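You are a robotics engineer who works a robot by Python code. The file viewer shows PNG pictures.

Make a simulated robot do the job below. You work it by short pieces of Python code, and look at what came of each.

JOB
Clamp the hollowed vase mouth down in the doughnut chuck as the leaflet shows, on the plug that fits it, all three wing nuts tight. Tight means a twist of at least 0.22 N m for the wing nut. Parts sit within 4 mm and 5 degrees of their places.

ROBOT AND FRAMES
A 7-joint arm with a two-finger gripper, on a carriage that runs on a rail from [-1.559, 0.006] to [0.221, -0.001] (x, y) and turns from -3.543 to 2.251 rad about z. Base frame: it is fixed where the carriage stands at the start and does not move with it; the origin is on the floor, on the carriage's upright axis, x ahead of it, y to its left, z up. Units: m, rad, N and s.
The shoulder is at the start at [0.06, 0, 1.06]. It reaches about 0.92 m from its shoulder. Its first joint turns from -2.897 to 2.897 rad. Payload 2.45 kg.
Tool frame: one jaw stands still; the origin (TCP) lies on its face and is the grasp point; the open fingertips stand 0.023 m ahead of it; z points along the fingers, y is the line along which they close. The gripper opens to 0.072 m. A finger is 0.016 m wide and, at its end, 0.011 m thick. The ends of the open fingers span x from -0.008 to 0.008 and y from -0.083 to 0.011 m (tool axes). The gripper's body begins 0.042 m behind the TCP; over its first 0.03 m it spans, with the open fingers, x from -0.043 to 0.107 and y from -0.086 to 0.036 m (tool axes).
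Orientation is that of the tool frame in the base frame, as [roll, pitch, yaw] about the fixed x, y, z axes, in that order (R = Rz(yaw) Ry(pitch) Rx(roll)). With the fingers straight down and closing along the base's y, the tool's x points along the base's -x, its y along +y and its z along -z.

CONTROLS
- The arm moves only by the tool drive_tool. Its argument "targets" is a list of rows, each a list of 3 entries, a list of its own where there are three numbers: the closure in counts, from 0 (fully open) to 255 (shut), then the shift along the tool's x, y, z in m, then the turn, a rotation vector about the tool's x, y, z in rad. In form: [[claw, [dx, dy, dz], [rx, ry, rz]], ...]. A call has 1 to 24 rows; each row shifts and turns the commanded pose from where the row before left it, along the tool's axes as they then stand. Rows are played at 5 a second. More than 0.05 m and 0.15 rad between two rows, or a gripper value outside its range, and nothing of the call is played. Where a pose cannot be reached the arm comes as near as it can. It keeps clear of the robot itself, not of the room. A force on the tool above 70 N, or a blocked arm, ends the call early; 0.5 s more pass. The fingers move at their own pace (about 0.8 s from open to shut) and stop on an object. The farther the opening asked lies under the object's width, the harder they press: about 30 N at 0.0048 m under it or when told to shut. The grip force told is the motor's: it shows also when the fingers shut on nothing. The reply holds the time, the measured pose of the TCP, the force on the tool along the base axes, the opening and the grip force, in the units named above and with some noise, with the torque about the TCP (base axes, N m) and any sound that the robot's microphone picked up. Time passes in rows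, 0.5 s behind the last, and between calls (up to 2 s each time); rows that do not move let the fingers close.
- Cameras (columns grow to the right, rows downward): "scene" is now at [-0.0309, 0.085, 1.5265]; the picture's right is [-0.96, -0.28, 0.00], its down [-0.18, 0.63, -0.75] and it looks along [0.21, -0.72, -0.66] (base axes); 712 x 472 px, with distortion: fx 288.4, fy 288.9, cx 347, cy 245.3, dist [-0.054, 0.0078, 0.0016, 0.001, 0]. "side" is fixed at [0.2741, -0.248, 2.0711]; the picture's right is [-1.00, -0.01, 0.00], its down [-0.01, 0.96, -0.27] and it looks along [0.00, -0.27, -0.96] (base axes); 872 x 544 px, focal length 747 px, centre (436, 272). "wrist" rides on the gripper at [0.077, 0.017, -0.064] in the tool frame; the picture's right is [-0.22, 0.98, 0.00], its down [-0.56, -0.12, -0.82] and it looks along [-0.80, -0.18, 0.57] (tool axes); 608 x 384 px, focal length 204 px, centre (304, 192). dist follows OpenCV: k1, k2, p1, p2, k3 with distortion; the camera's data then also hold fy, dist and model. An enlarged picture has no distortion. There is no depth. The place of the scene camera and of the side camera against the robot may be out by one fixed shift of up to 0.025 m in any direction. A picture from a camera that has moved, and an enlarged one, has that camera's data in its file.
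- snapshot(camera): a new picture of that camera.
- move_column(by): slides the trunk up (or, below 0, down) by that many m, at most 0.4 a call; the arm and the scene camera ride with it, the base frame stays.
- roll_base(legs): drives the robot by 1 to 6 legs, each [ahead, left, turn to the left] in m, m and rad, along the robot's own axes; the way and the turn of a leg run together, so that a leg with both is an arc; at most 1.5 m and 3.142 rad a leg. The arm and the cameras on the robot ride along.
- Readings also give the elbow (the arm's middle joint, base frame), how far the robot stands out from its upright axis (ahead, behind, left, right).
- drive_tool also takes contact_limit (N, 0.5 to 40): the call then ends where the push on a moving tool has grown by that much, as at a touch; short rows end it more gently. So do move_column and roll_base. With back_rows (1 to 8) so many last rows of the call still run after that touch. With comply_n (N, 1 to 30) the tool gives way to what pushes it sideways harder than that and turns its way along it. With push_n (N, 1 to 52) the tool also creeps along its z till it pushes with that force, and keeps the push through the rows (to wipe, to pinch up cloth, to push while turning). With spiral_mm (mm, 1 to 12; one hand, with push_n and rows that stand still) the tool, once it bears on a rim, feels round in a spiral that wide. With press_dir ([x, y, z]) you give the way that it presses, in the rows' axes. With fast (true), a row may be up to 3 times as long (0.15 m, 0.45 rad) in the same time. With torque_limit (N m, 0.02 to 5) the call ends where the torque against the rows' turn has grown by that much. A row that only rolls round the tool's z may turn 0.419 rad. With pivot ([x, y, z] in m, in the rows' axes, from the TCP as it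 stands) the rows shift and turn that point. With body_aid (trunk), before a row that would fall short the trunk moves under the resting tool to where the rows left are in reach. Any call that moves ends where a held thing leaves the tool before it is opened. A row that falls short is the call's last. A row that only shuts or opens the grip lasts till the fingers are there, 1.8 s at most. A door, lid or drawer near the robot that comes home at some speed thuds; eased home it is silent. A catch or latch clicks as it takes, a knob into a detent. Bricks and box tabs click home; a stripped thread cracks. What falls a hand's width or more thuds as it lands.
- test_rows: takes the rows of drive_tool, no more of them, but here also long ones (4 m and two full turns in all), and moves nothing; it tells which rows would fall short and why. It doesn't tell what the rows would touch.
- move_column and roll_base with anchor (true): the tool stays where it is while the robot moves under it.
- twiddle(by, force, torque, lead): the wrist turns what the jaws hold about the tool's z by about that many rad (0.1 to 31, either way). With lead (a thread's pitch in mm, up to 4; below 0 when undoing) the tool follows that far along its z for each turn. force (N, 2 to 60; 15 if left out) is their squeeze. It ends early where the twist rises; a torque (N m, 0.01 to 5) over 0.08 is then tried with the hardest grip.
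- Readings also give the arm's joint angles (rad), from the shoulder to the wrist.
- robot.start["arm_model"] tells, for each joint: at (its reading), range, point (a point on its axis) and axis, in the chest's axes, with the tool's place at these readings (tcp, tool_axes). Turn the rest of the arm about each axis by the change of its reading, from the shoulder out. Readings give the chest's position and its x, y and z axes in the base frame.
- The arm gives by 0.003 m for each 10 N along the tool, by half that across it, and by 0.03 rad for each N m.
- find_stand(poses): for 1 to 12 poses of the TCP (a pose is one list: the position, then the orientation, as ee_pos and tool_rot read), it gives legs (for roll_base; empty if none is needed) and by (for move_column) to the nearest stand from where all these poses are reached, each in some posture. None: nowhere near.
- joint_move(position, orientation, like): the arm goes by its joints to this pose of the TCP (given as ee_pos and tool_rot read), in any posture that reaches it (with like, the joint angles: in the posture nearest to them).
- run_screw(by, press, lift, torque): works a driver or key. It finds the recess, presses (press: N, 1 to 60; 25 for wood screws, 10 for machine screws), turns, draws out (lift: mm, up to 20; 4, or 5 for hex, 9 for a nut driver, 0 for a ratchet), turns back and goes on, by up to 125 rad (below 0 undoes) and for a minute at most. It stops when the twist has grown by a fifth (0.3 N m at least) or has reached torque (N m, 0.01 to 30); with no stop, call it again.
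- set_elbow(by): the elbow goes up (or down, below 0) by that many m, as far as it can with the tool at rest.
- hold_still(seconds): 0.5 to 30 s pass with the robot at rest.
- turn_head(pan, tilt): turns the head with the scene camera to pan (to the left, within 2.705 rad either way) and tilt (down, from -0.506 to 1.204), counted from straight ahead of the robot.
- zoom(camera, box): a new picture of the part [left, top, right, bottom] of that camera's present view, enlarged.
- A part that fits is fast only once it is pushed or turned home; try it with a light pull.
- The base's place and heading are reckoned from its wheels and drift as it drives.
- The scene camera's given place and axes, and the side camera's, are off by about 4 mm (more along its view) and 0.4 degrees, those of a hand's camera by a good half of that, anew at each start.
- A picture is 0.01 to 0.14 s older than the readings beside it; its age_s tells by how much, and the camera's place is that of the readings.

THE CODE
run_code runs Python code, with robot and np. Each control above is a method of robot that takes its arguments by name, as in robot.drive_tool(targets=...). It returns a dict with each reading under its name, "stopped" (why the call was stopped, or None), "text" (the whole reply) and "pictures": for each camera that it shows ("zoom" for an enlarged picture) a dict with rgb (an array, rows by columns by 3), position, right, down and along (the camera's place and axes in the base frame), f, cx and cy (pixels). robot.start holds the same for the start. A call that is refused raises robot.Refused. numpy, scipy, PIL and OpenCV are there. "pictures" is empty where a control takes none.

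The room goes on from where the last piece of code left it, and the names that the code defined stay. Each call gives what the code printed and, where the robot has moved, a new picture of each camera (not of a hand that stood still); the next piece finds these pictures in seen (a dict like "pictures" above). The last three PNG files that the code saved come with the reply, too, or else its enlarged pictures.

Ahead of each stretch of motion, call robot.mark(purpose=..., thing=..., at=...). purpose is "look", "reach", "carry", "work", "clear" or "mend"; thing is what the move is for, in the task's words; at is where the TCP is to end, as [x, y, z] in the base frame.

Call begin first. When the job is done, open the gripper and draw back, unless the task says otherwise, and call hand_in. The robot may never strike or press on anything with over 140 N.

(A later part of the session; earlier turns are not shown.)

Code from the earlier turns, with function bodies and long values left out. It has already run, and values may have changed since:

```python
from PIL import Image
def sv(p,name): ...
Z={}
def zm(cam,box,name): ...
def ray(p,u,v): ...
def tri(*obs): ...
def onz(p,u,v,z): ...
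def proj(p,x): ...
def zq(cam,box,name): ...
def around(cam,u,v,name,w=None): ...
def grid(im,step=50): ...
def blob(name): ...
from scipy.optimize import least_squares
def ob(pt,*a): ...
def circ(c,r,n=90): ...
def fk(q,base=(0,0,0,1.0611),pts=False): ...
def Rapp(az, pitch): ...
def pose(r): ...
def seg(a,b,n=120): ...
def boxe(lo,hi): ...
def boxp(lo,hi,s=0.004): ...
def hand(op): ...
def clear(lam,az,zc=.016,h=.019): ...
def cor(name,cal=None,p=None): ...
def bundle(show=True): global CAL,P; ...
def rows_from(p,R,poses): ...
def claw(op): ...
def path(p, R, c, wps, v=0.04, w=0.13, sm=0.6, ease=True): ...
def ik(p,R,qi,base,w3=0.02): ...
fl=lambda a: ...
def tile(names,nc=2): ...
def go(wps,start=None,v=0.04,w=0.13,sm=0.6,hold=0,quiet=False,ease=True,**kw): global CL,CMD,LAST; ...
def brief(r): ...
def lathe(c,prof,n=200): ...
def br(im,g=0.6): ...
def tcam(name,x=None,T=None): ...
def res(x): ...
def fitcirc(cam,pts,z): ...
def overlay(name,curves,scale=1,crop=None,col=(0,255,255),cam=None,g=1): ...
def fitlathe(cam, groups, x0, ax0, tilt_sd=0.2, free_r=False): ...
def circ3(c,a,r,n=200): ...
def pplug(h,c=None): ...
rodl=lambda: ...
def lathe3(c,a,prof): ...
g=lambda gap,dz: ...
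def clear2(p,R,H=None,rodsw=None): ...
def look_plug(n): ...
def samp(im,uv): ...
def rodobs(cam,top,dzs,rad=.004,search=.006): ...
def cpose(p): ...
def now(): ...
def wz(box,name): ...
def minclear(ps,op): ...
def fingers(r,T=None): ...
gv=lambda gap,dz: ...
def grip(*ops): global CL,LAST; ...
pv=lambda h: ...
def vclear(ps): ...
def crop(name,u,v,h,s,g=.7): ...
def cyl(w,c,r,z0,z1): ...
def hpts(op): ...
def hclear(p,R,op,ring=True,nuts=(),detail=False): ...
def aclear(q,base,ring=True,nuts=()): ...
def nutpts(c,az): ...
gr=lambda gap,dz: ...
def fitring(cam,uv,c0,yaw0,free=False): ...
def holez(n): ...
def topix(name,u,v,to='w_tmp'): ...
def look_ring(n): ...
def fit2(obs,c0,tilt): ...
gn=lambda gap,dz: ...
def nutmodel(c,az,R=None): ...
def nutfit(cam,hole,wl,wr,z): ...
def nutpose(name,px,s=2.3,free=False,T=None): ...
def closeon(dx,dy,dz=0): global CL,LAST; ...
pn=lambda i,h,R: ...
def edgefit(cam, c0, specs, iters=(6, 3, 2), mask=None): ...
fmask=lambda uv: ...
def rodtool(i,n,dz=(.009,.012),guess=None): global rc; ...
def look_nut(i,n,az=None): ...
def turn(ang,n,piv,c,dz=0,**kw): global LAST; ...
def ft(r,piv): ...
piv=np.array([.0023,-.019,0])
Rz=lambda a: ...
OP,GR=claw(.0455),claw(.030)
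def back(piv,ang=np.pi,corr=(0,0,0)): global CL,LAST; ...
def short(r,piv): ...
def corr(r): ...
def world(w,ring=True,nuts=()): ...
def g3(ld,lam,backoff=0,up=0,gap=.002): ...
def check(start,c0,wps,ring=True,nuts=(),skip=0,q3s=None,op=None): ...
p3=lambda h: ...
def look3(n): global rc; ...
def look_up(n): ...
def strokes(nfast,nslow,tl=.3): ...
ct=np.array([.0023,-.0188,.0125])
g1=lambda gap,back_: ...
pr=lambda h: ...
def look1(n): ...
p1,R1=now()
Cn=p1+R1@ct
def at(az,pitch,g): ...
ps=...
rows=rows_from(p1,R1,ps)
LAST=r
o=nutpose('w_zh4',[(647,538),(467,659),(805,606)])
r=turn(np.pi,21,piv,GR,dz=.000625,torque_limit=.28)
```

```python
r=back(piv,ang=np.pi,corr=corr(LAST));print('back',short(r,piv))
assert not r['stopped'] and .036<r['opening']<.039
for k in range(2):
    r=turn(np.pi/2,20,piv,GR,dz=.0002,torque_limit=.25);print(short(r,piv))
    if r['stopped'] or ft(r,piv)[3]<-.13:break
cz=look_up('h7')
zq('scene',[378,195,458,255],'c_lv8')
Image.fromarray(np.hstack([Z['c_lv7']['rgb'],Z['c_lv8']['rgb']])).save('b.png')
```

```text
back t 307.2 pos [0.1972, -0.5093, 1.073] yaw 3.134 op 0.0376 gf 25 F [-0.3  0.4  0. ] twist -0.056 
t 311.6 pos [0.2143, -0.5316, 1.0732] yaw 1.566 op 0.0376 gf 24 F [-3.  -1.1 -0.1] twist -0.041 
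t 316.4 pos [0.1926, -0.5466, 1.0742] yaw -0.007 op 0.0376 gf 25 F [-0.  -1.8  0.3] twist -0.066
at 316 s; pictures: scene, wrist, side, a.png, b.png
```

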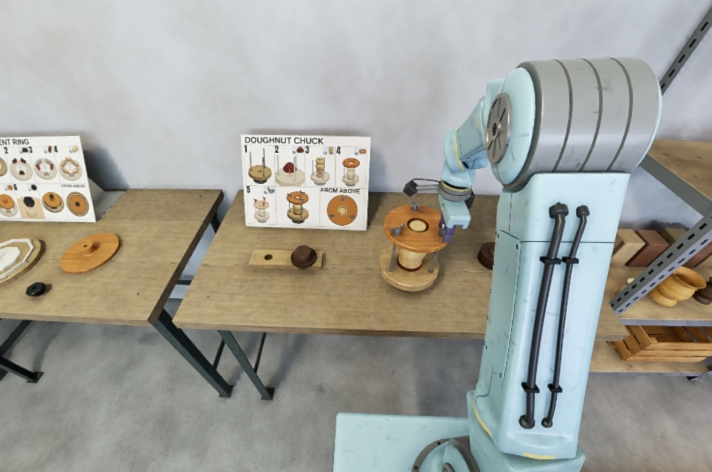

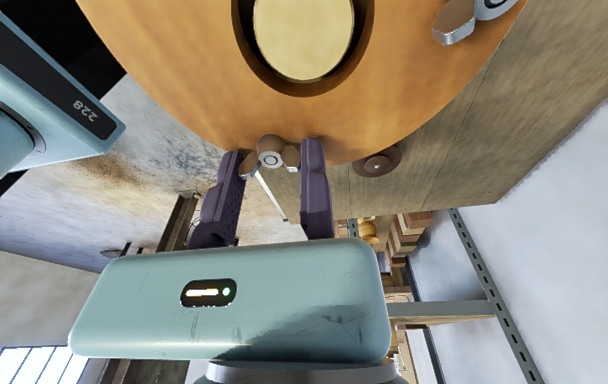

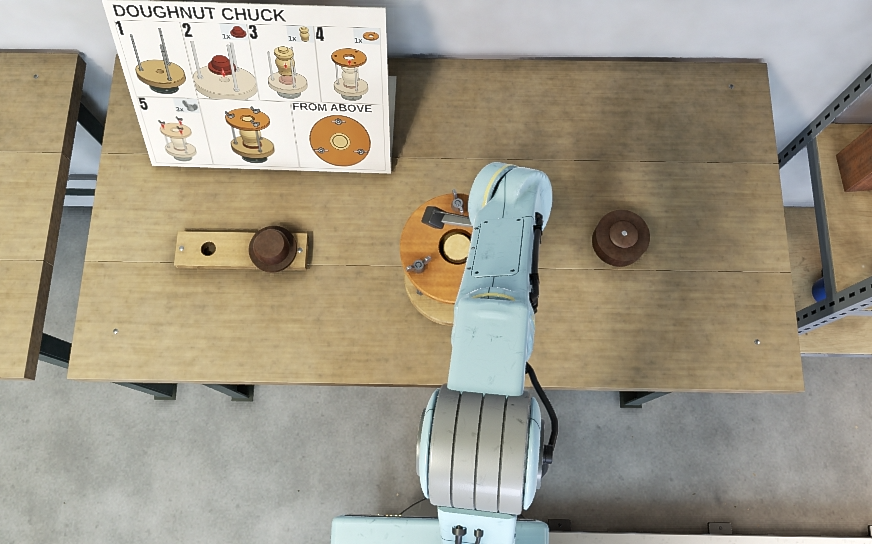

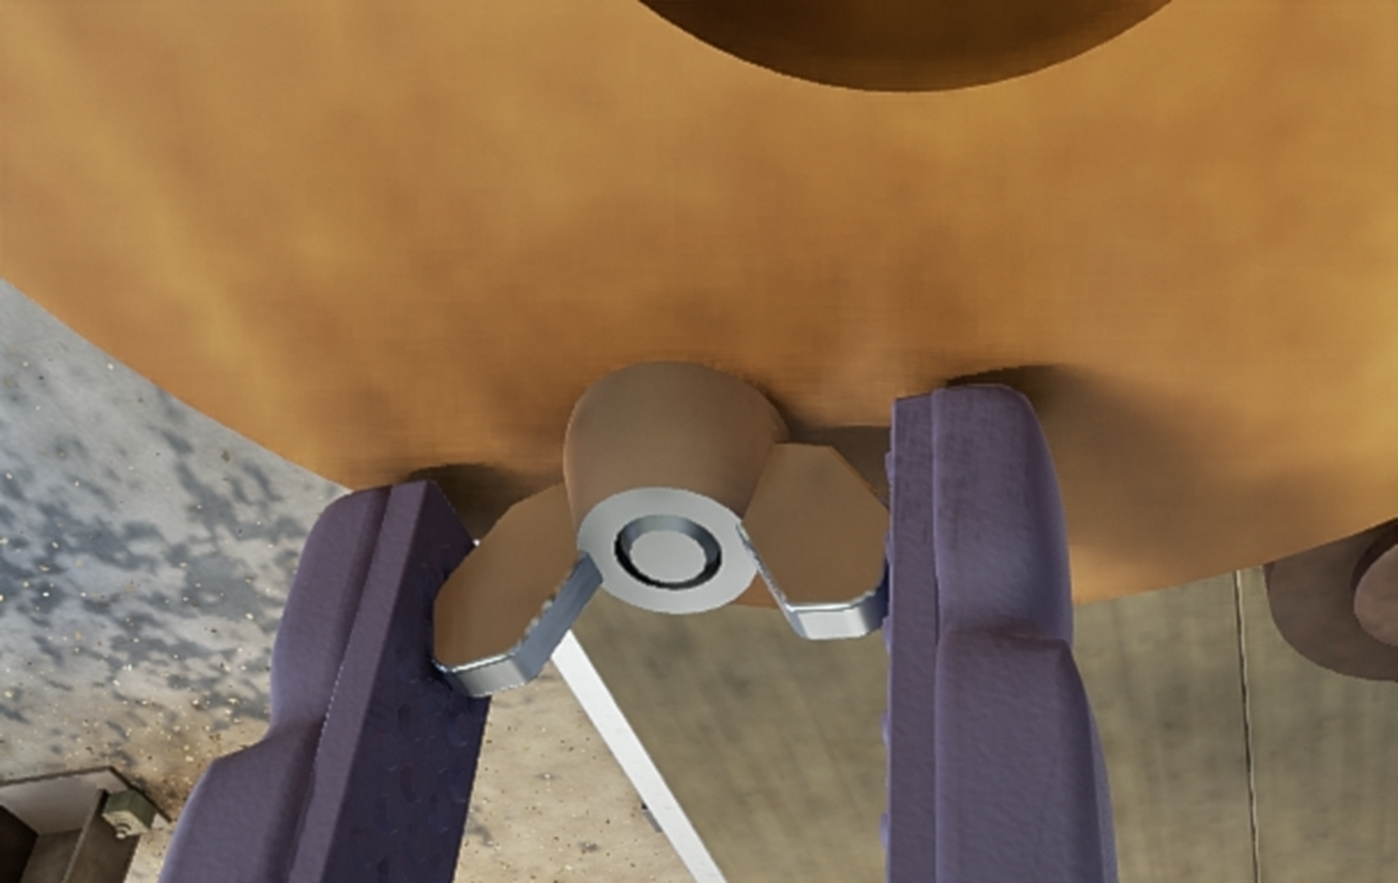

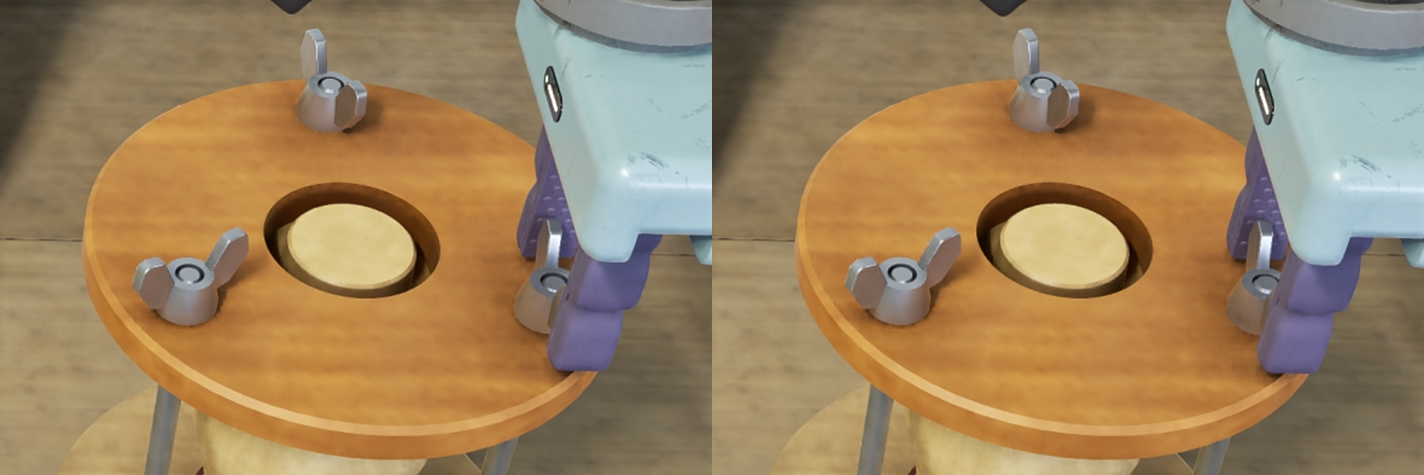

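```python
import cv2
def shift(a,b,box):
    x0,y0,x1,y1=box
    A=cv2.GaussianBlur(Z[a]['rgb'].astype(np.float32),(0,0),1.0);Bb=cv2.GaussianBlur(Z[b]['rgb'].astype(np.float32),(0,0),1.0)
    yy,xx=np.mgrid[y0:y1,x0:x1];uv=np.stack([xx,yy],-1).astype(float);ra=A[y0:y1,x0:x1]
    def f(s):
        rb=samp(Bb,uv+s[:2]);return (rb*s[2]-ra).ravel()
    return np.round(least_squares(f,[.1,.1,1],loss='soft_l1',f_scale=5,diff_step=1e-2,x_scale=[1,1,.05]).x[:2],2)
boxes={'nutFwing':(295,25,332,70),'nutLwing':(212,225,252,275),'foot':(300,198,410,240),'ringL':(78,200,110,290),'ringFront':(300,410,460,465),'ringFar':(150,75,280,130),'hole':(258,178,445,200),'rodLlow':(140,400,190,470)}
for a,b in (('c_lv1','c_lv6'),('c_lv6','c_lv7'),('c_lv7','c_lv8')):
    print(a,b,{k:shift(a,b,v).tolist() for k,v in boxes.items()})
around('scene',397,228,'c_a',w=30);around('scene',416,205,'c_b',w=30);around('scene',441,228,'c_c',w=30)
Image.fromarray(np.hstack([Z[k]['rgb'][:,120:600] for k in ('c_a','c_b','c_c')])).save('a.png')
zq('scene',[360,190,470,300],'c_all');Image.fromarray(Z['c_all']['rgb']).resize((944,944),Image.LANCZOS).save('b.png')
```

```text
c_lv1 c_lv6 {'nutFwing': [-10.63, -16.88], 'nutLwing': [10.39, -47.79], 'foot': [-2.16, 3.96], 'ringL': [-2.67, 3.61], 'ringFront': [-2.38, 3.5], 'ringFar': [3.07, 2.41], 'hole': [-2.86, 3.44], 'rodLlow': [-1.35, 3.62]}
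c_lv6 c_lv7 {'nutFwing': [1.14, 0.47], 'nutLwing': [1.15, 0.69], 'foot': [1.18, 0.53], 'ringL': [1.11, 0.59], 'ringFront': [1.22, 0.74], 'ringFar': [1.05, 0.41], 'hole': [1.07, 0.51], 'rodLlow': [1.04, 0.6]}
c_lv7 c_lv8 {'nutFwing': [0.89, 0.35], 'nutLwing': [1.11, 0.19], 'foot': [1.2, 0.36], 'ringL': [1.28, 0.28], 'ringFront': [1.23, 0.41], 'ringFar': [0.83, 0.38], 'hole': [1.13, 0.38], 'rodLlow': [0.99, 0.27]}
at 316 s; pictures: a.png, b.png
```

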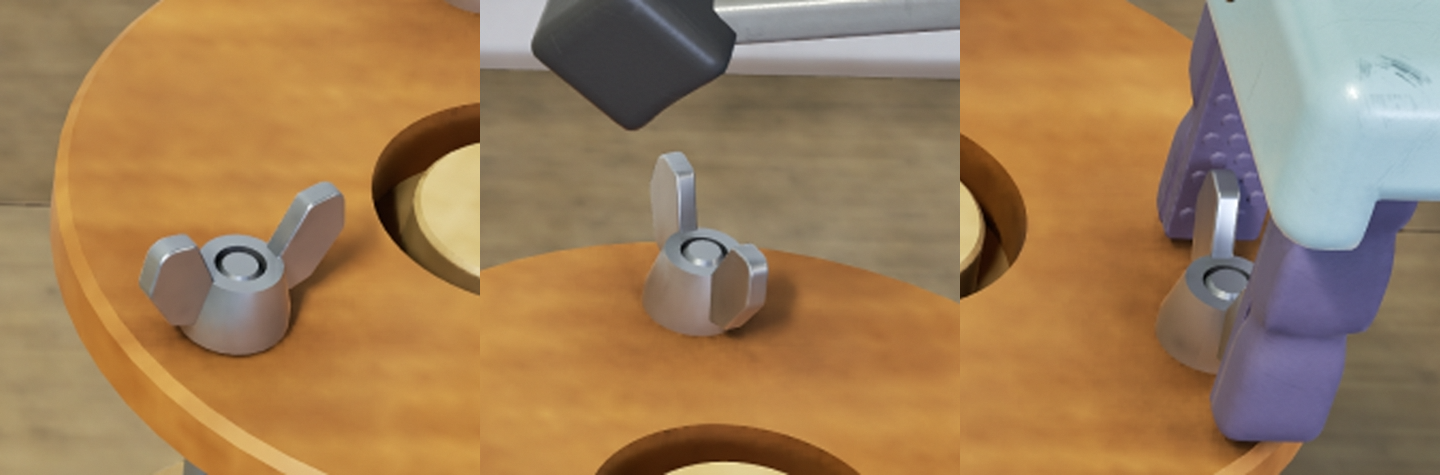

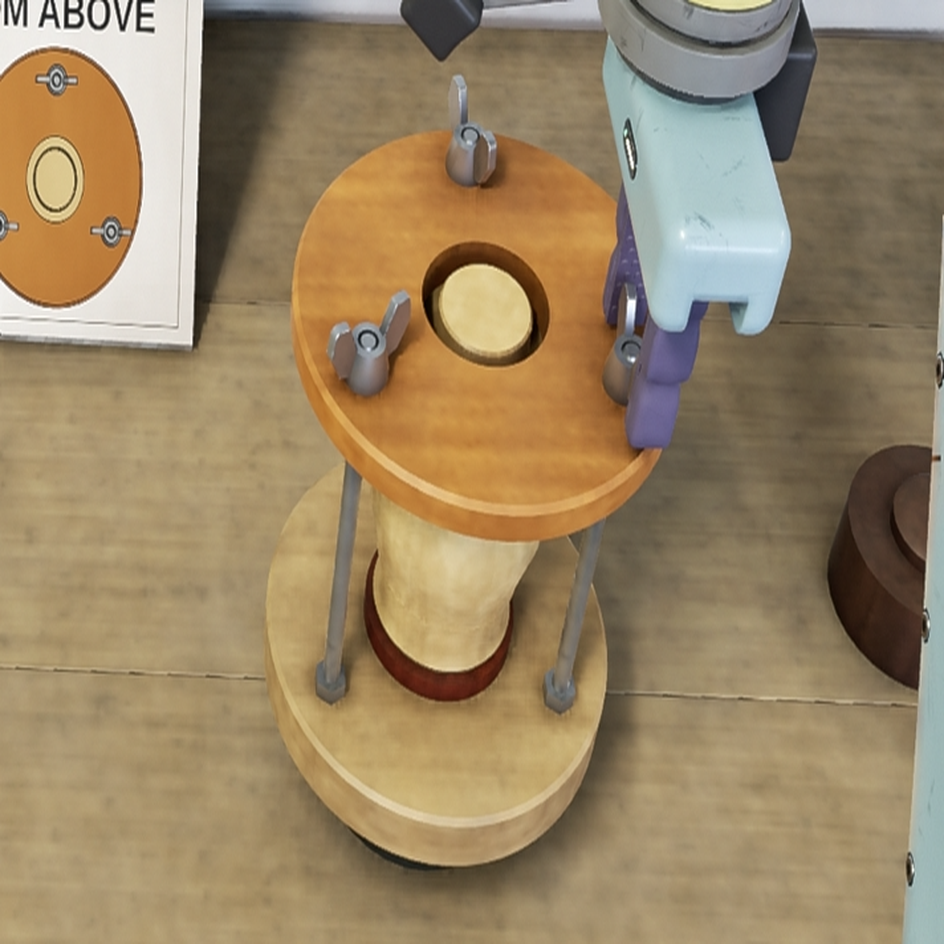

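```python
def transfer(Cto,az,thing,frm):
    # Cto: pivot (nut axis at TCP height) in ee_pos terms
    global LAST
    p1,R1=pose(LAST);az1=np.degrees(np.arctan2(R1[1,0],R1[0,0]));q7=LAST['joint angles'][6]
    if az1<-90 and q7<0:az1+=360
    C1=p1+R1@piv;pg=piv-[0,.0035,0]
    def w(C,h,a):
        R=Rapp(a,90);return (C+[0,0,h]-R@pg,R,OP)
    wps=[(C1+[0,0,.004]-R1@pg,R1,OP),w(C1,.026,az1),w((C1+Cto)/2,.04,(az1+az)/2),w(Cto,.028,az),w(Cto,.02,az)]
    h,a=check(wps[1][:2],OP,wps[2:4],nuts=(0,1,2));assert h>7 and a>30
    robot.mark(purpose='clear',thing=frm,at=fl(wps[1][0]))
    grip(.0455)
    robot.mark(purpose='reach',thing=thing,at=fl(w(Cto,0,az)[0]))
    r=go(wps,start=(p1,R1),v=.014,w=.135,sm=.4);assert not r['stopped']
    R=Rapp(az,90)
    return go([(Cto-R@(piv-[0,.003,0]),R,OP)],v=.008,contact_limit=4)
CLn=np.array([.3207,-.5232,1.0742])+Rapp(114.5,90)@piv
CRn=np.array([.1977,-.5100,1.0735])+Rapp(179.5,90)@piv
CFn=np.array([0.2438,-0.6034,1.0745])+Rapp(199,90)@piv
print(CLn,CRn,CFn)
r=transfer(CLn,118,'wing nut on the left rod','wing nut on the right rod')
cz=look_up('k1')
```

```text
[ 0.3025 -0.529   1.0742] [ 0.1952 -0.529   1.0735] [ 0.2478 -0.6221  1.0745]
  q3 -0.257 arm 108.1 q [-0.44  0.37 -0.26  1.79 -0.21  1.18 -0.69]
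hand [11.5, 12.2] 11.5
t: 317.6; ee_pos: [0.1925, -0.5476, 1.0756]; tool_rot: [3.138, -0.003, -0.007]; wrist_force: [0.0, -2.8, 0.2]; mean force: [0.26, -1.13, -1.38]; wrist_torque: [-0.04, 0.0, 0.02]; opening: 0.0456; gripper_force: 0.0; joint angles: [-0.154, 0.435, -0.257, 1.78, -0.162, 1.1, 1.107]; joints allow a turn about the tool's z of: [3.84, -4.712]; stops so far: 1, the hardest at 76 N
19 rows; t: 321.7; ee_pos: [0.3223, -0.52, 1.0937]; tool_rot: [3.138, -0.006, 2.054]; wrist_force: [0.7, -0.2, 0.2]; wrist_torque: [-0.02, 0.0, -0.02]; opening: 0.0456; gripper_force: 0.0; joint angles: [-0.047, 0.382, 0.251, 1.798, -0.422, 1.15, -0.468]; joints allow a turn about the tool's z of: [5.585, -2.967]; stops so far: 1, the hardest at 76 N 
 err [-0.0011  0.0005 -0.0005] [ 0.007  -0.0004 -0.0055]
4 rows; t: 323.0; ee_pos: [0.324, -0.52, 1.0724]; tool_rot: [3.141, 0.002, 2.062]; wrist_force: [0.7, 0.1, -0.4]; wrist_torque: [-0.03, 0.03, -0.02]; opening: 0.0456; gripper_force: 0.0; joint angles: [-0.051, 0.407, 0.248, 1.831, -0.41, 1.073, -0.44]; joints allow a turn about the tool's z of: [5.585, -2.967]; stops so far: 1, the hardest at 76 N 
 err [ 0.001   0.0007 -0.0018] [-0.0015 -0.0015  0.0025]
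at 323 s; pictures: scene, wrist, side, a.png
```

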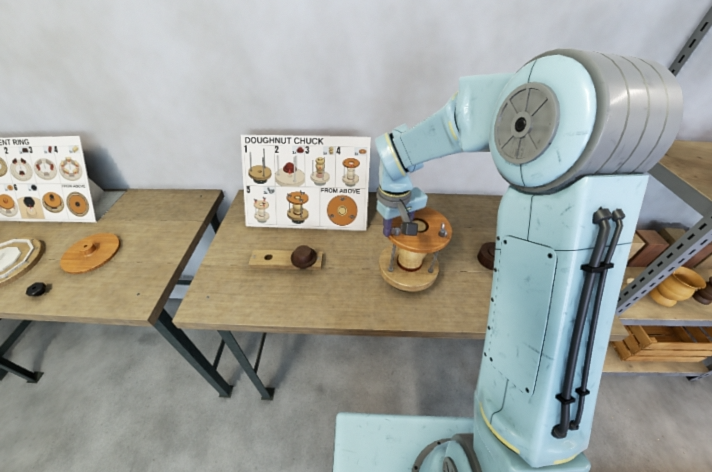

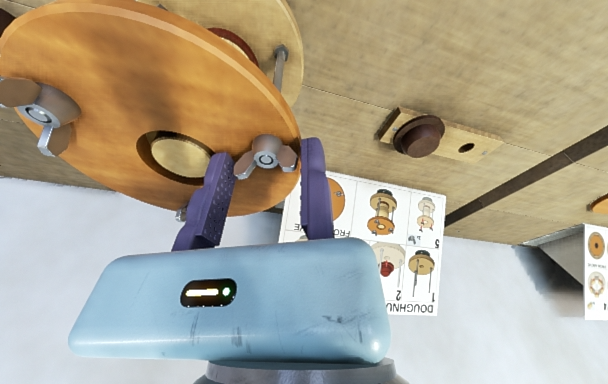

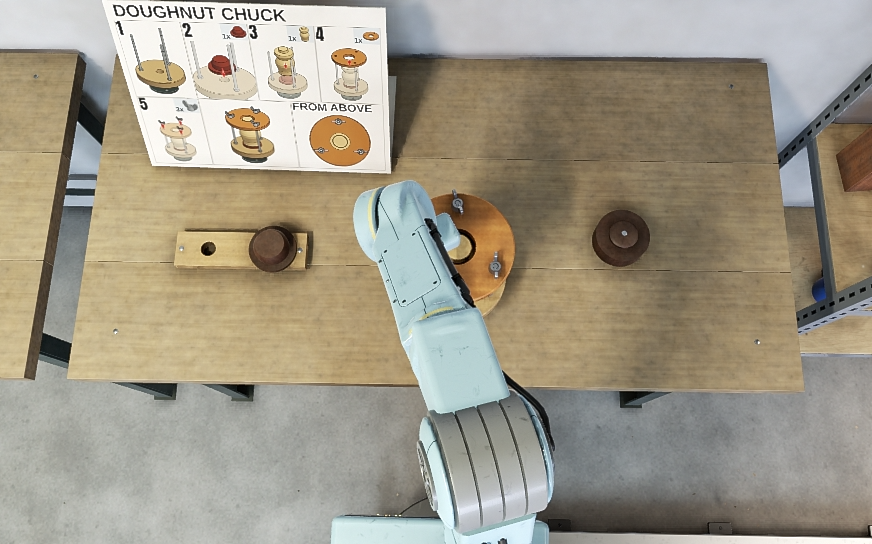

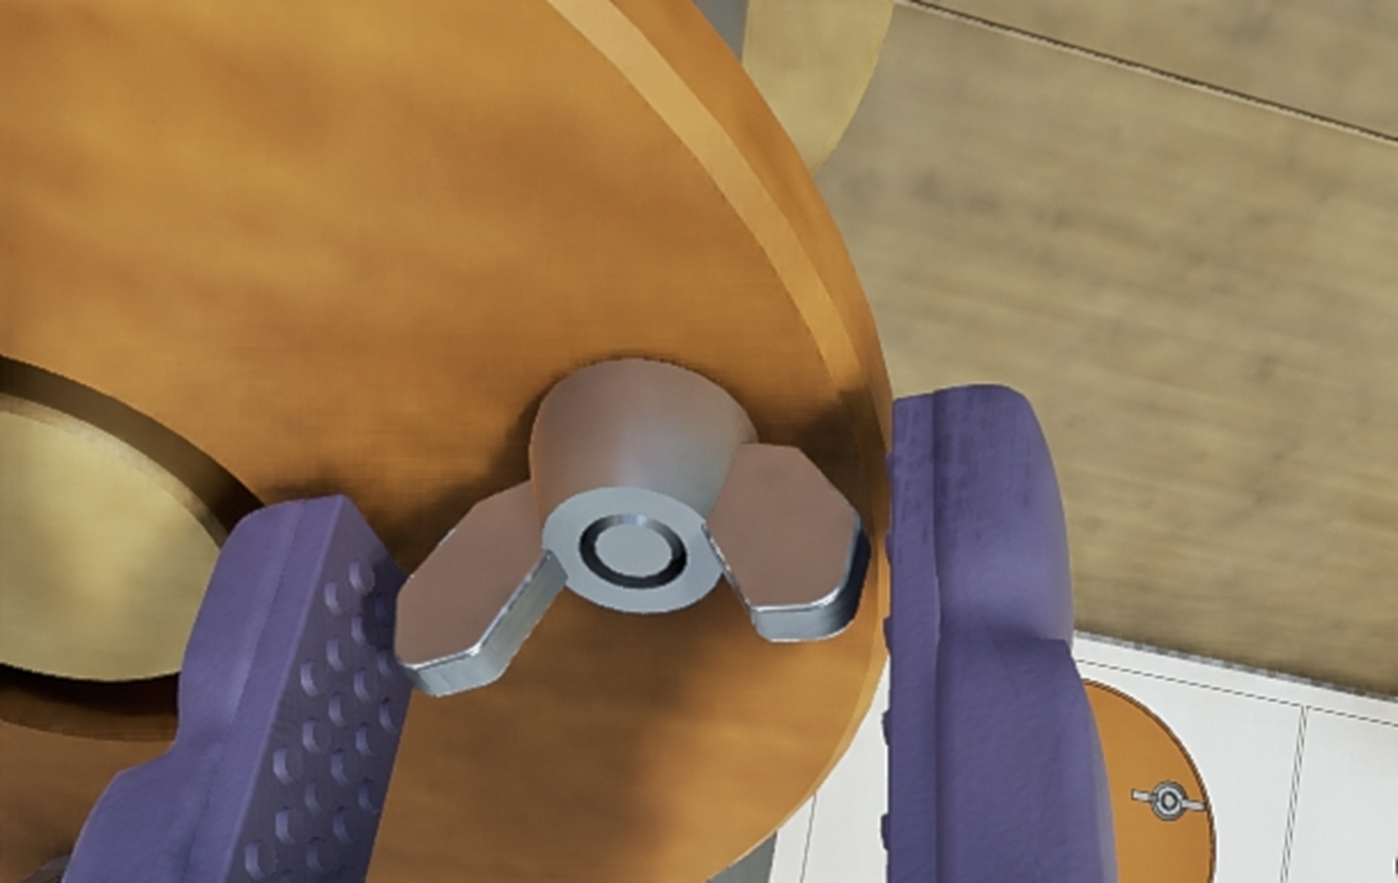

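```python
o=nutpose('w_zk1',[(632,551),(450,674),(795,623)]);print(o)
r=closeon(0,-.0028,0);print(short(r,piv));assert .036<r['opening']<.039
robot.mark(purpose='work',thing='wing nut on the left rod',at=fl(CLn-Rapp(-62,90)@piv))
r=turn(np.pi,24,piv,GR,dz=.0004,torque_limit=.25);print(short(r,piv))
cz=look_up('k2')
zq('scene',[378,195,458,255],'c_lv9')
Image.fromarray(np.hstack([Z['c_lv8']['rgb'],Z['c_lv9']['rgb']])).save('b.png')
```

```text
(array([ 0.3024, -0.53  ,  1.048 ]), 27.94728656530622, array([ 0.003 , -0.0218,  0.027 ]), array([ 0.1872,  0.8131, -0.2849, -0.278 ,  0.0985, -0.4915]))
t: 324.4; ee_pos: [0.32, -0.5229, 1.0747]; tool_rot: [-3.141, 0.001, 2.061]; wrist_force: [-1.1, 0.1, 0.6]; mean force: [-0.91, -0.44, 0.23]; wrist_torque: [0.02, 0.06, -0.04]; opening: 0.0375; gripper_force: 27.5; joint angles: [-0.047, 0.408, 0.248, 1.829, -0.412, 1.075, -0.447]; joints allow a turn about the tool's z of: [5.585, -2.967]; stops so far: 1, the hardest at 76 N
t 324.4 pos [0.32, -0.5229, 1.0747] yaw 2.061 op 0.0375 gf 28 F [ 0.6 -0.9 -0.6] twist 0.031 
t 332.0 pos [0.2867, -0.5396, 1.0732] yaw -0.852 op 0.0375 gf 27 F [-3.9 -1.7  0.2] twist 0.007 ['stopped in row 24: the torque grew by the amount asked; the commanded pose is now the measured one']
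at 332 s; pictures: scene, wrist, side, a.png, b.png
```

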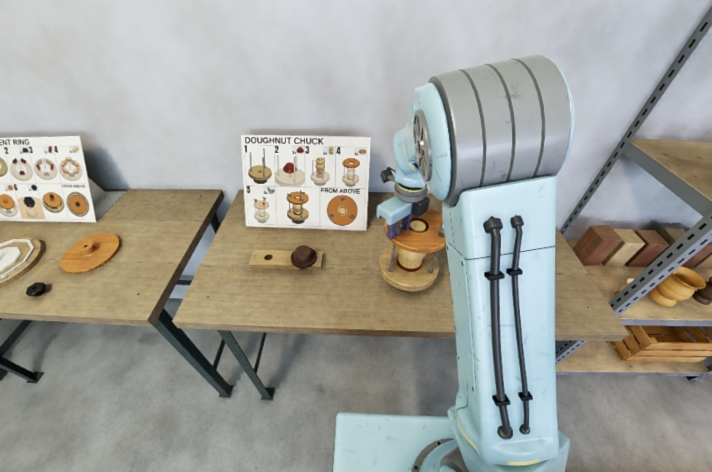

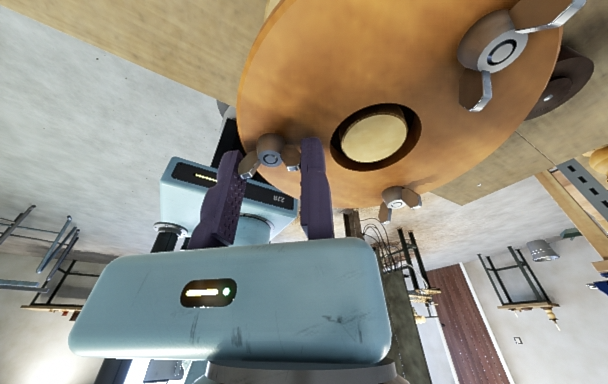

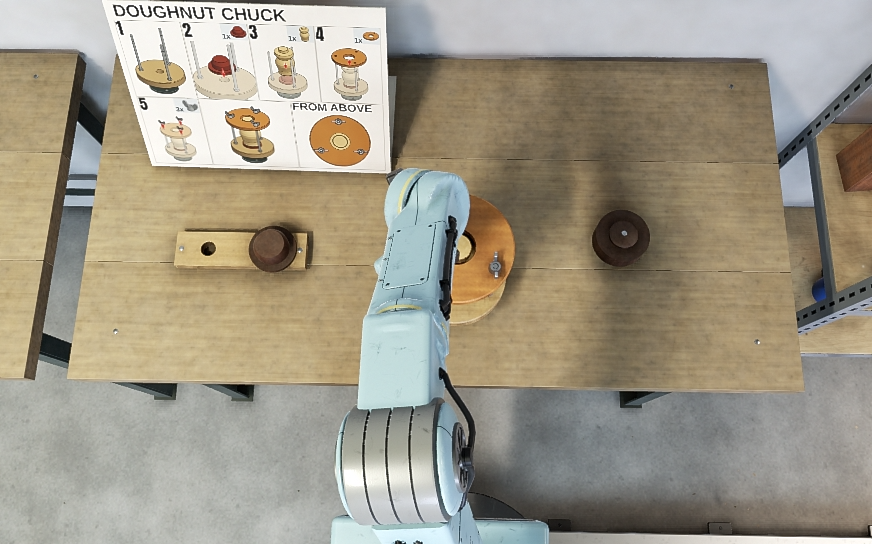

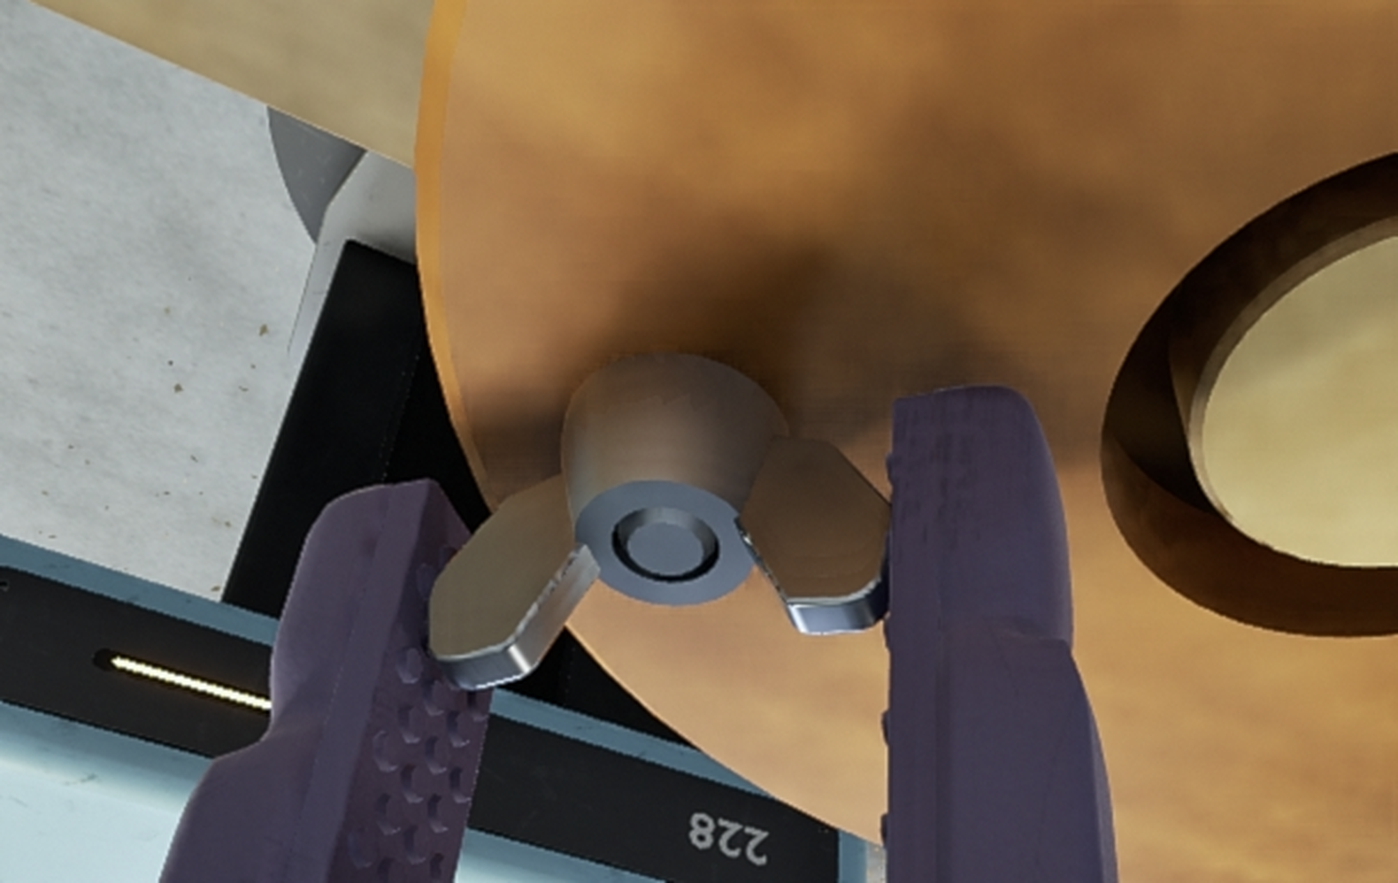

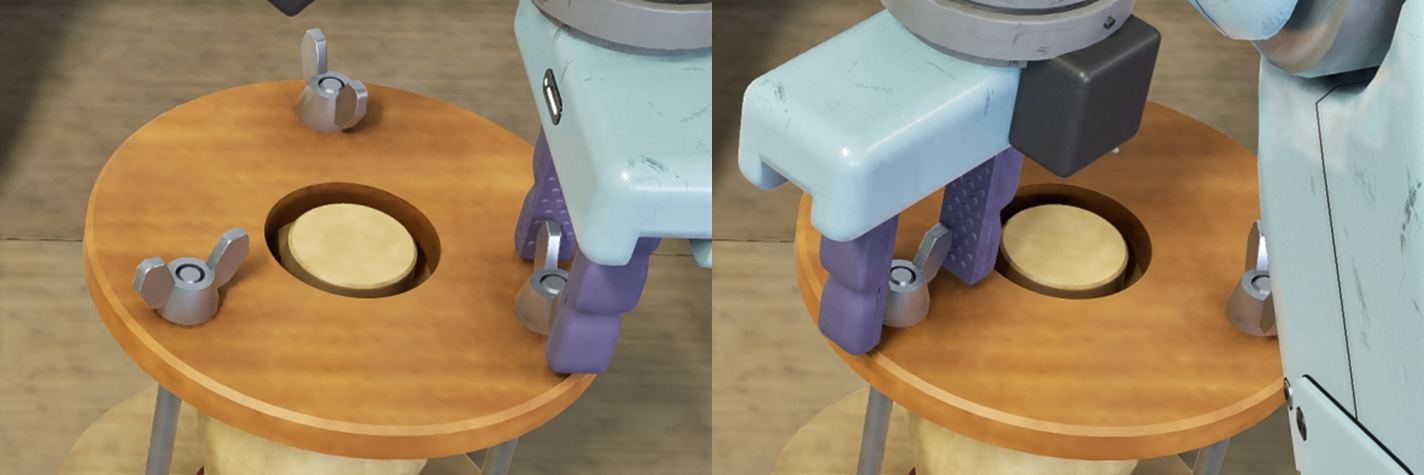

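```python
print(LAST['joint angles'],LAST["joints allow a turn about the tool's z of"])
def nip(a,tl=.45):
    global LAST
    O=[0,0,0]
    r=robot.drive_tool(targets=[[GR,O,[0,0,a/2]]]*2,pivot=fl(piv),torque_limit=tl);LAST=r
    print(short(r,piv),'Tz',round(float((pose(r)[1].T@r['wrist_torque'])[2]),3),'q7',r['joint angles'][6]);return r
for k in range(3):
    r=nip(.025)
    if r['stopped'] or ft(r,piv)[3]<-.27:break
cz=look_up('k3')
```

```text
[-0.51, 0.459, -0.475, 1.791, -0.058, 1.121, 2.04] [2.793, -5.76]
t 332.6 pos [0.2865, -0.5393, 1.0732] yaw -0.872 op 0.0375 gf 27 F [-1.8 -0.3 -2.2] twist -0.065  Tz -0.1 q7 2.058
t 333.2 pos [0.2859, -0.5384, 1.0739] yaw -0.896 op 0.0375 gf 27 F [-0.9  0.3 -0.3] twist -0.074  Tz -0.09 q7 2.077
t 333.8 pos [0.2857, -0.5379, 1.0739] yaw -0.924 op 0.0375 gf 27 F [-1.2 -0.3 -0.3] twist -0.087  Tz -0.11 q7 2.098
at 334 s; pictures: scene, wrist, side, a.png
```

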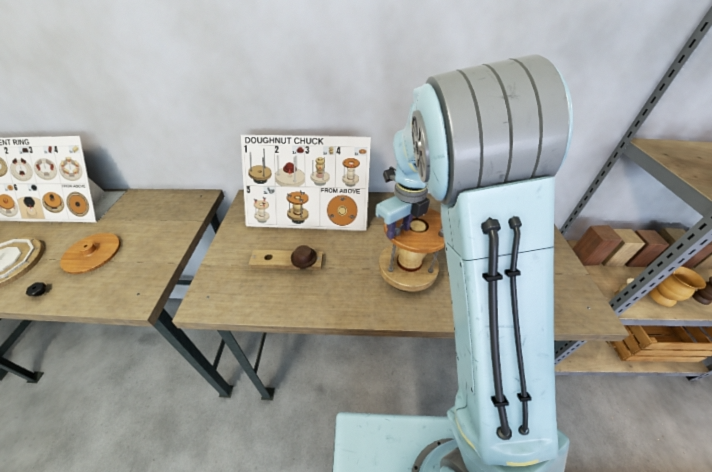

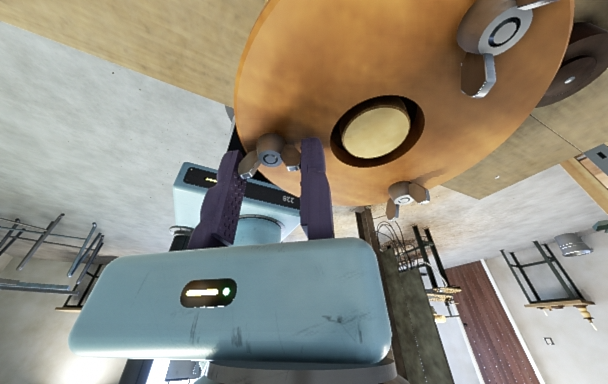

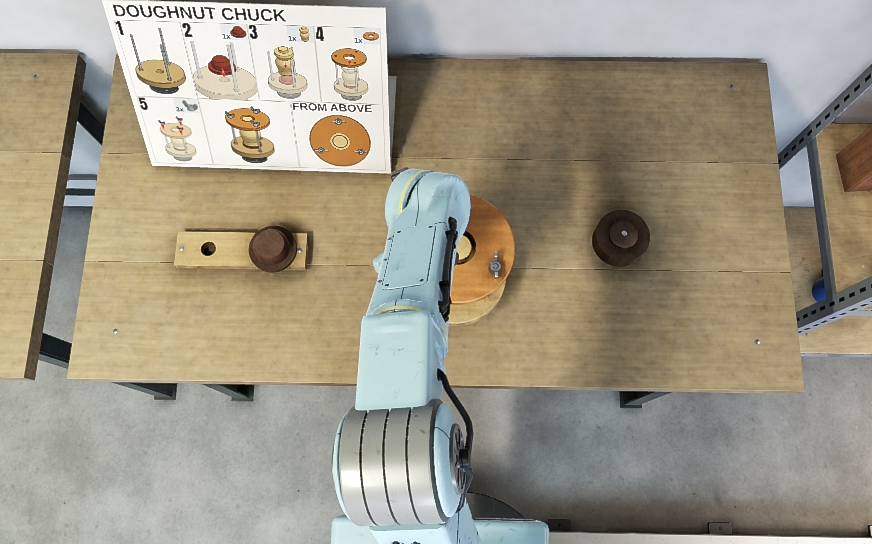

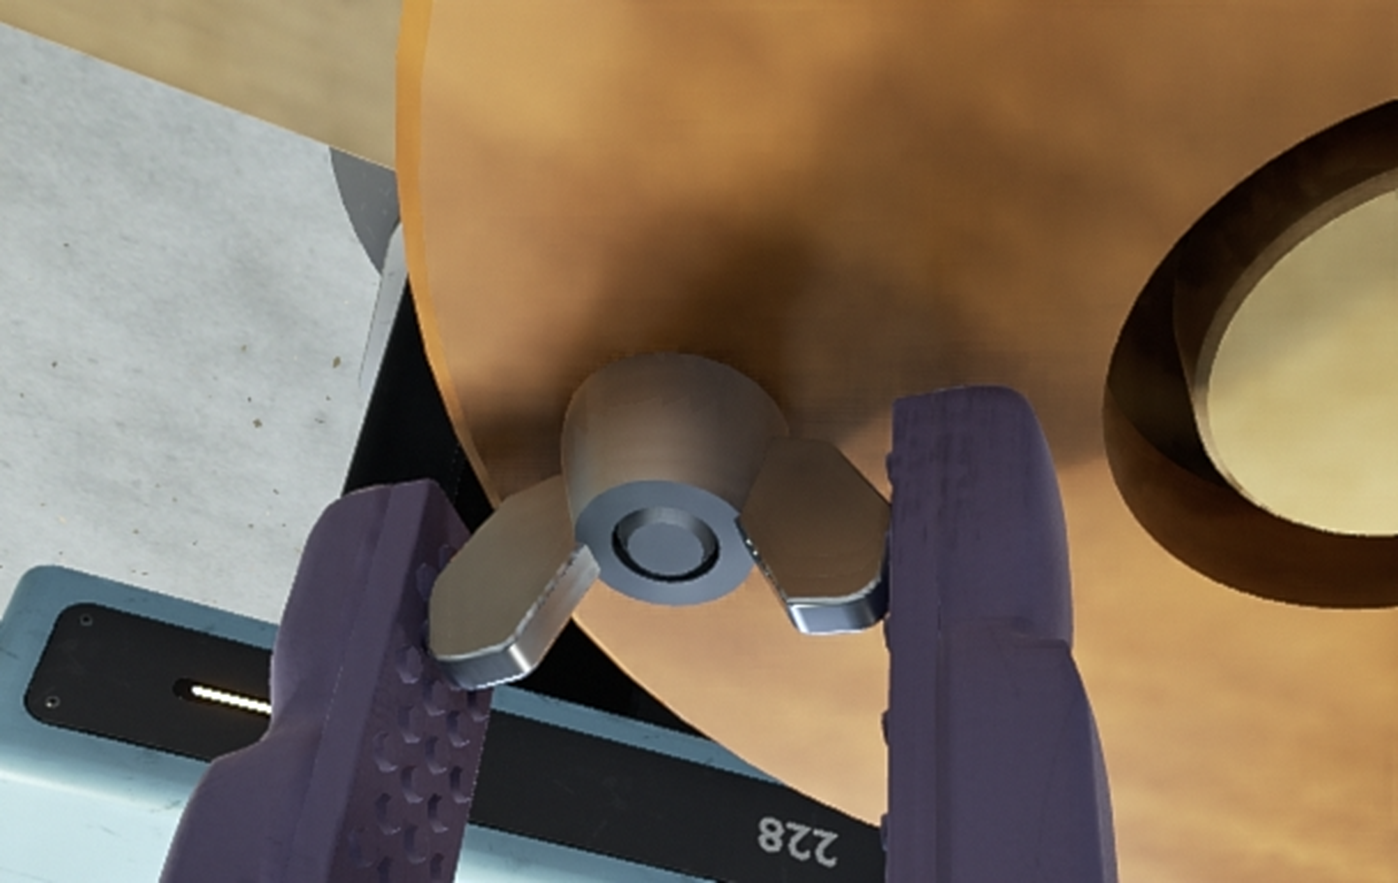

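```python
r=back(piv,ang=np.pi,corr=corr(LAST));print('back',short(r,piv))
assert not r['stopped'] and .036<r['opening']<.039
def step(a,n,tl=.4):
    global LAST
    c=corr(LAST)*[1,1,0]
    r=robot.drive_tool(targets=[[GR,fl(c/n+[0,0,.0002*a/n]),[0,0,a/n]]]*n,pivot=fl(piv),torque_limit=tl);LAST=r
    print(short(r,piv),'q7',r['joint angles'][6]);return r
for k in range(4):
    r=step(.4,5)
    if r['stopped'] or ft(r,piv)[3]<-.17:break
cz=look_up('k4')
zq('scene',[378,195,458,255],'c_lv10')
Image.fromarray(np.hstack([Z['c_lv8']['rgb'],Z['c_lv10']['rgb']])).save('b.png')
```

```text
back t 336.8 pos [0.3188, -0.5188, 1.0735] yaw 2.221 op 0.0375 gf 24 F [-1.8  2.2  0.5] twist -0.010 
t 338.7 pos [0.3203, -0.5259, 1.0733] yaw 1.821 op 0.0375 gf 24 F [4.8 1.5 3.3] twist -0.124  q7 -0.241
t 340.1 pos [0.3202, -0.5326, 1.0718] yaw 1.422 op 0.0375 gf 24 F [ 1.  -0.7  3.8] twist -0.288  q7 0.106
at 340 s; pictures: scene, wrist, side, a.png, b.png
```

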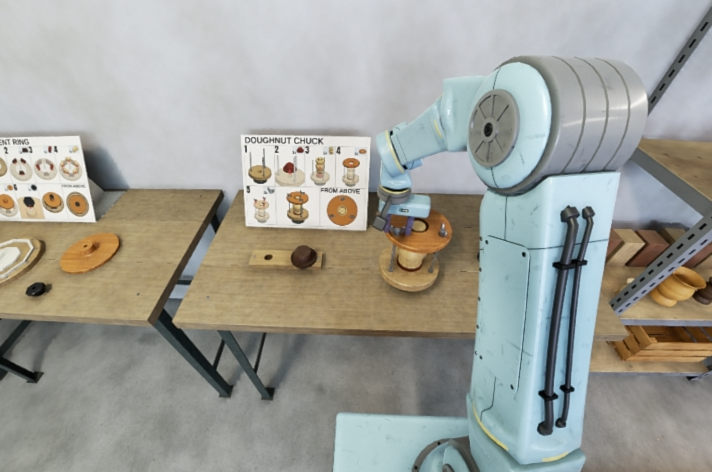

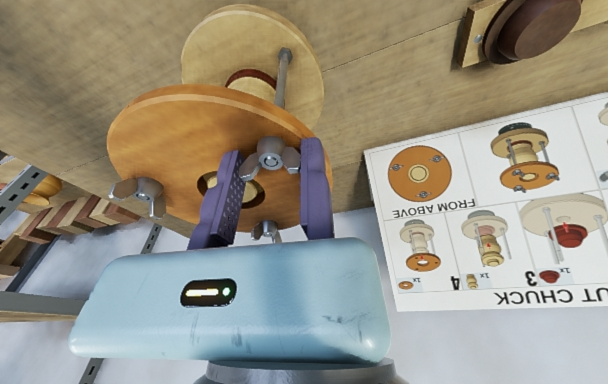

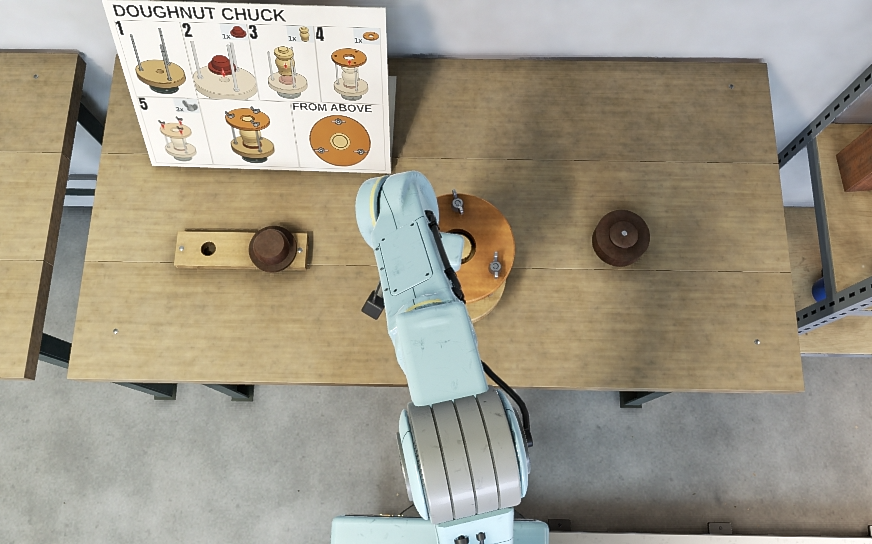

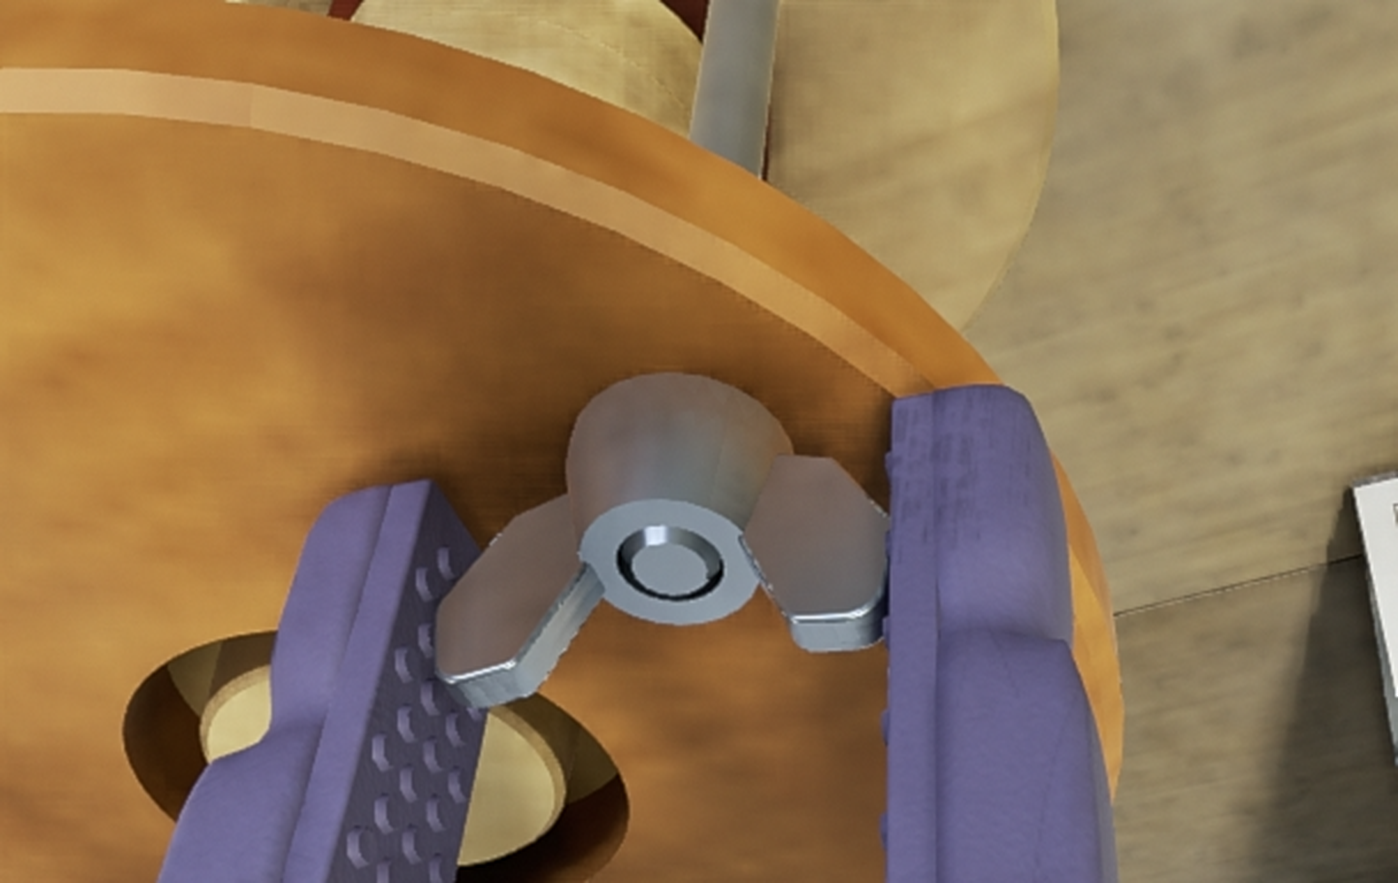

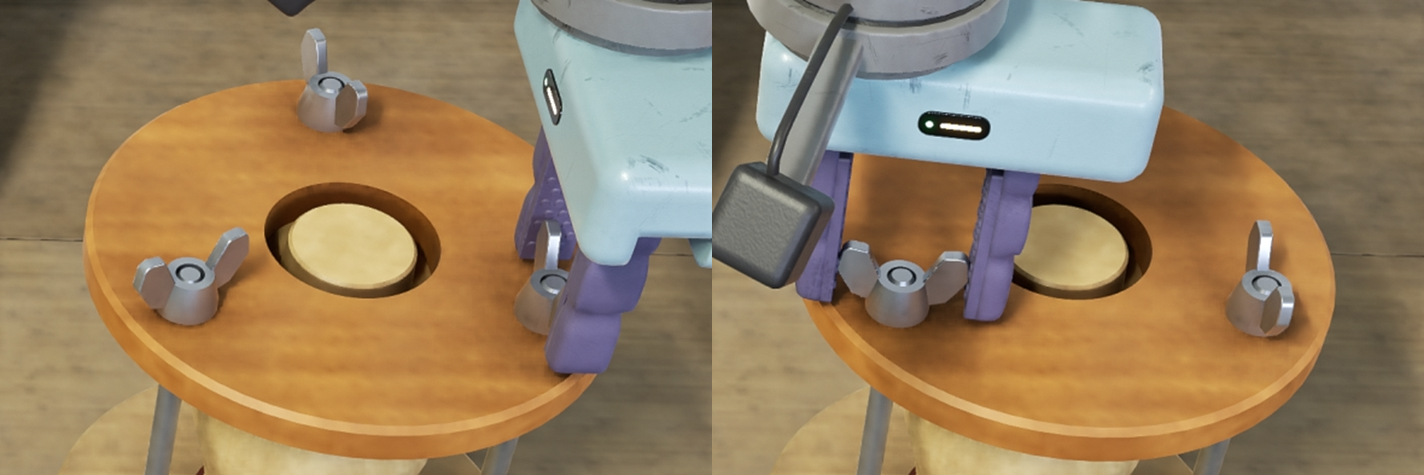

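```python
def step(a,n,tl=.4):
    global LAST
    c=corr(LAST)
    r=robot.drive_tool(targets=[[GR,fl(c/n+[0,0,.0002*a/n]),[0,0,a/n]]]*n,pivot=fl(piv),torque_limit=tl);LAST=r
    print(short(r,piv),'q7',r['joint angles'][6]);return r
r=step(.2,3)
s=robot.snapshot(camera='wrist');print([k for k in s])
r=robot.hold_still(seconds=.5);LAST=r;print(short(r,piv));print(r['text'])
```

```text
t 341.5 pos [0.3182, -0.5369, 1.0718] yaw 1.223 op 0.0374 gf 29 F [ 1.2  0.4 -0.3] twist -0.194  q7 0.278
['stopped', 'text', 'taken', 'pictures']
t 342.0 pos [0.3182, -0.5369, 1.0718] yaw 1.222 op 0.0374 gf 29 F [ 1.1 -0.4 -0.8] twist -0.160 
t: 342.0
ee_pos: [0.3182, -0.5369, 1.0718]
tool_rot: [-3.138, -0.002, 1.222]
wrist_force: [0.0, 1.2, 0.8]
mean force: [-0.56, 0.16, 0.02]
wrist_torque: [0.02, 0.12, 0.14]
opening: 0.0374
gripper_force: 29.3
joint angles: [-0.204, 0.433, 0.03, 1.775, -0.314, 1.1, 0.279]
elbow: [0.2553, -0.2612, 1.4133]
trunk travel left (down, up): [-0.547, 0.043]
robot x, y, heading: [0.2163, 0.0003, -1.583]
stands out: [0.592, 0.228, 0.229, 1.988]
chest position: [0.2168, -0.0021, 1.0631]
chest axes: [[-0.0136, -0.9999, -0.0001], [0.9999, -0.0136, 0.0], [0.0, -0.0001, 1.0]]
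head pan, tilt: [0.052, 0.799]
stops so far: 1, the hardest at 76 N
at 342 s; pictures: scene, wrist, side
```

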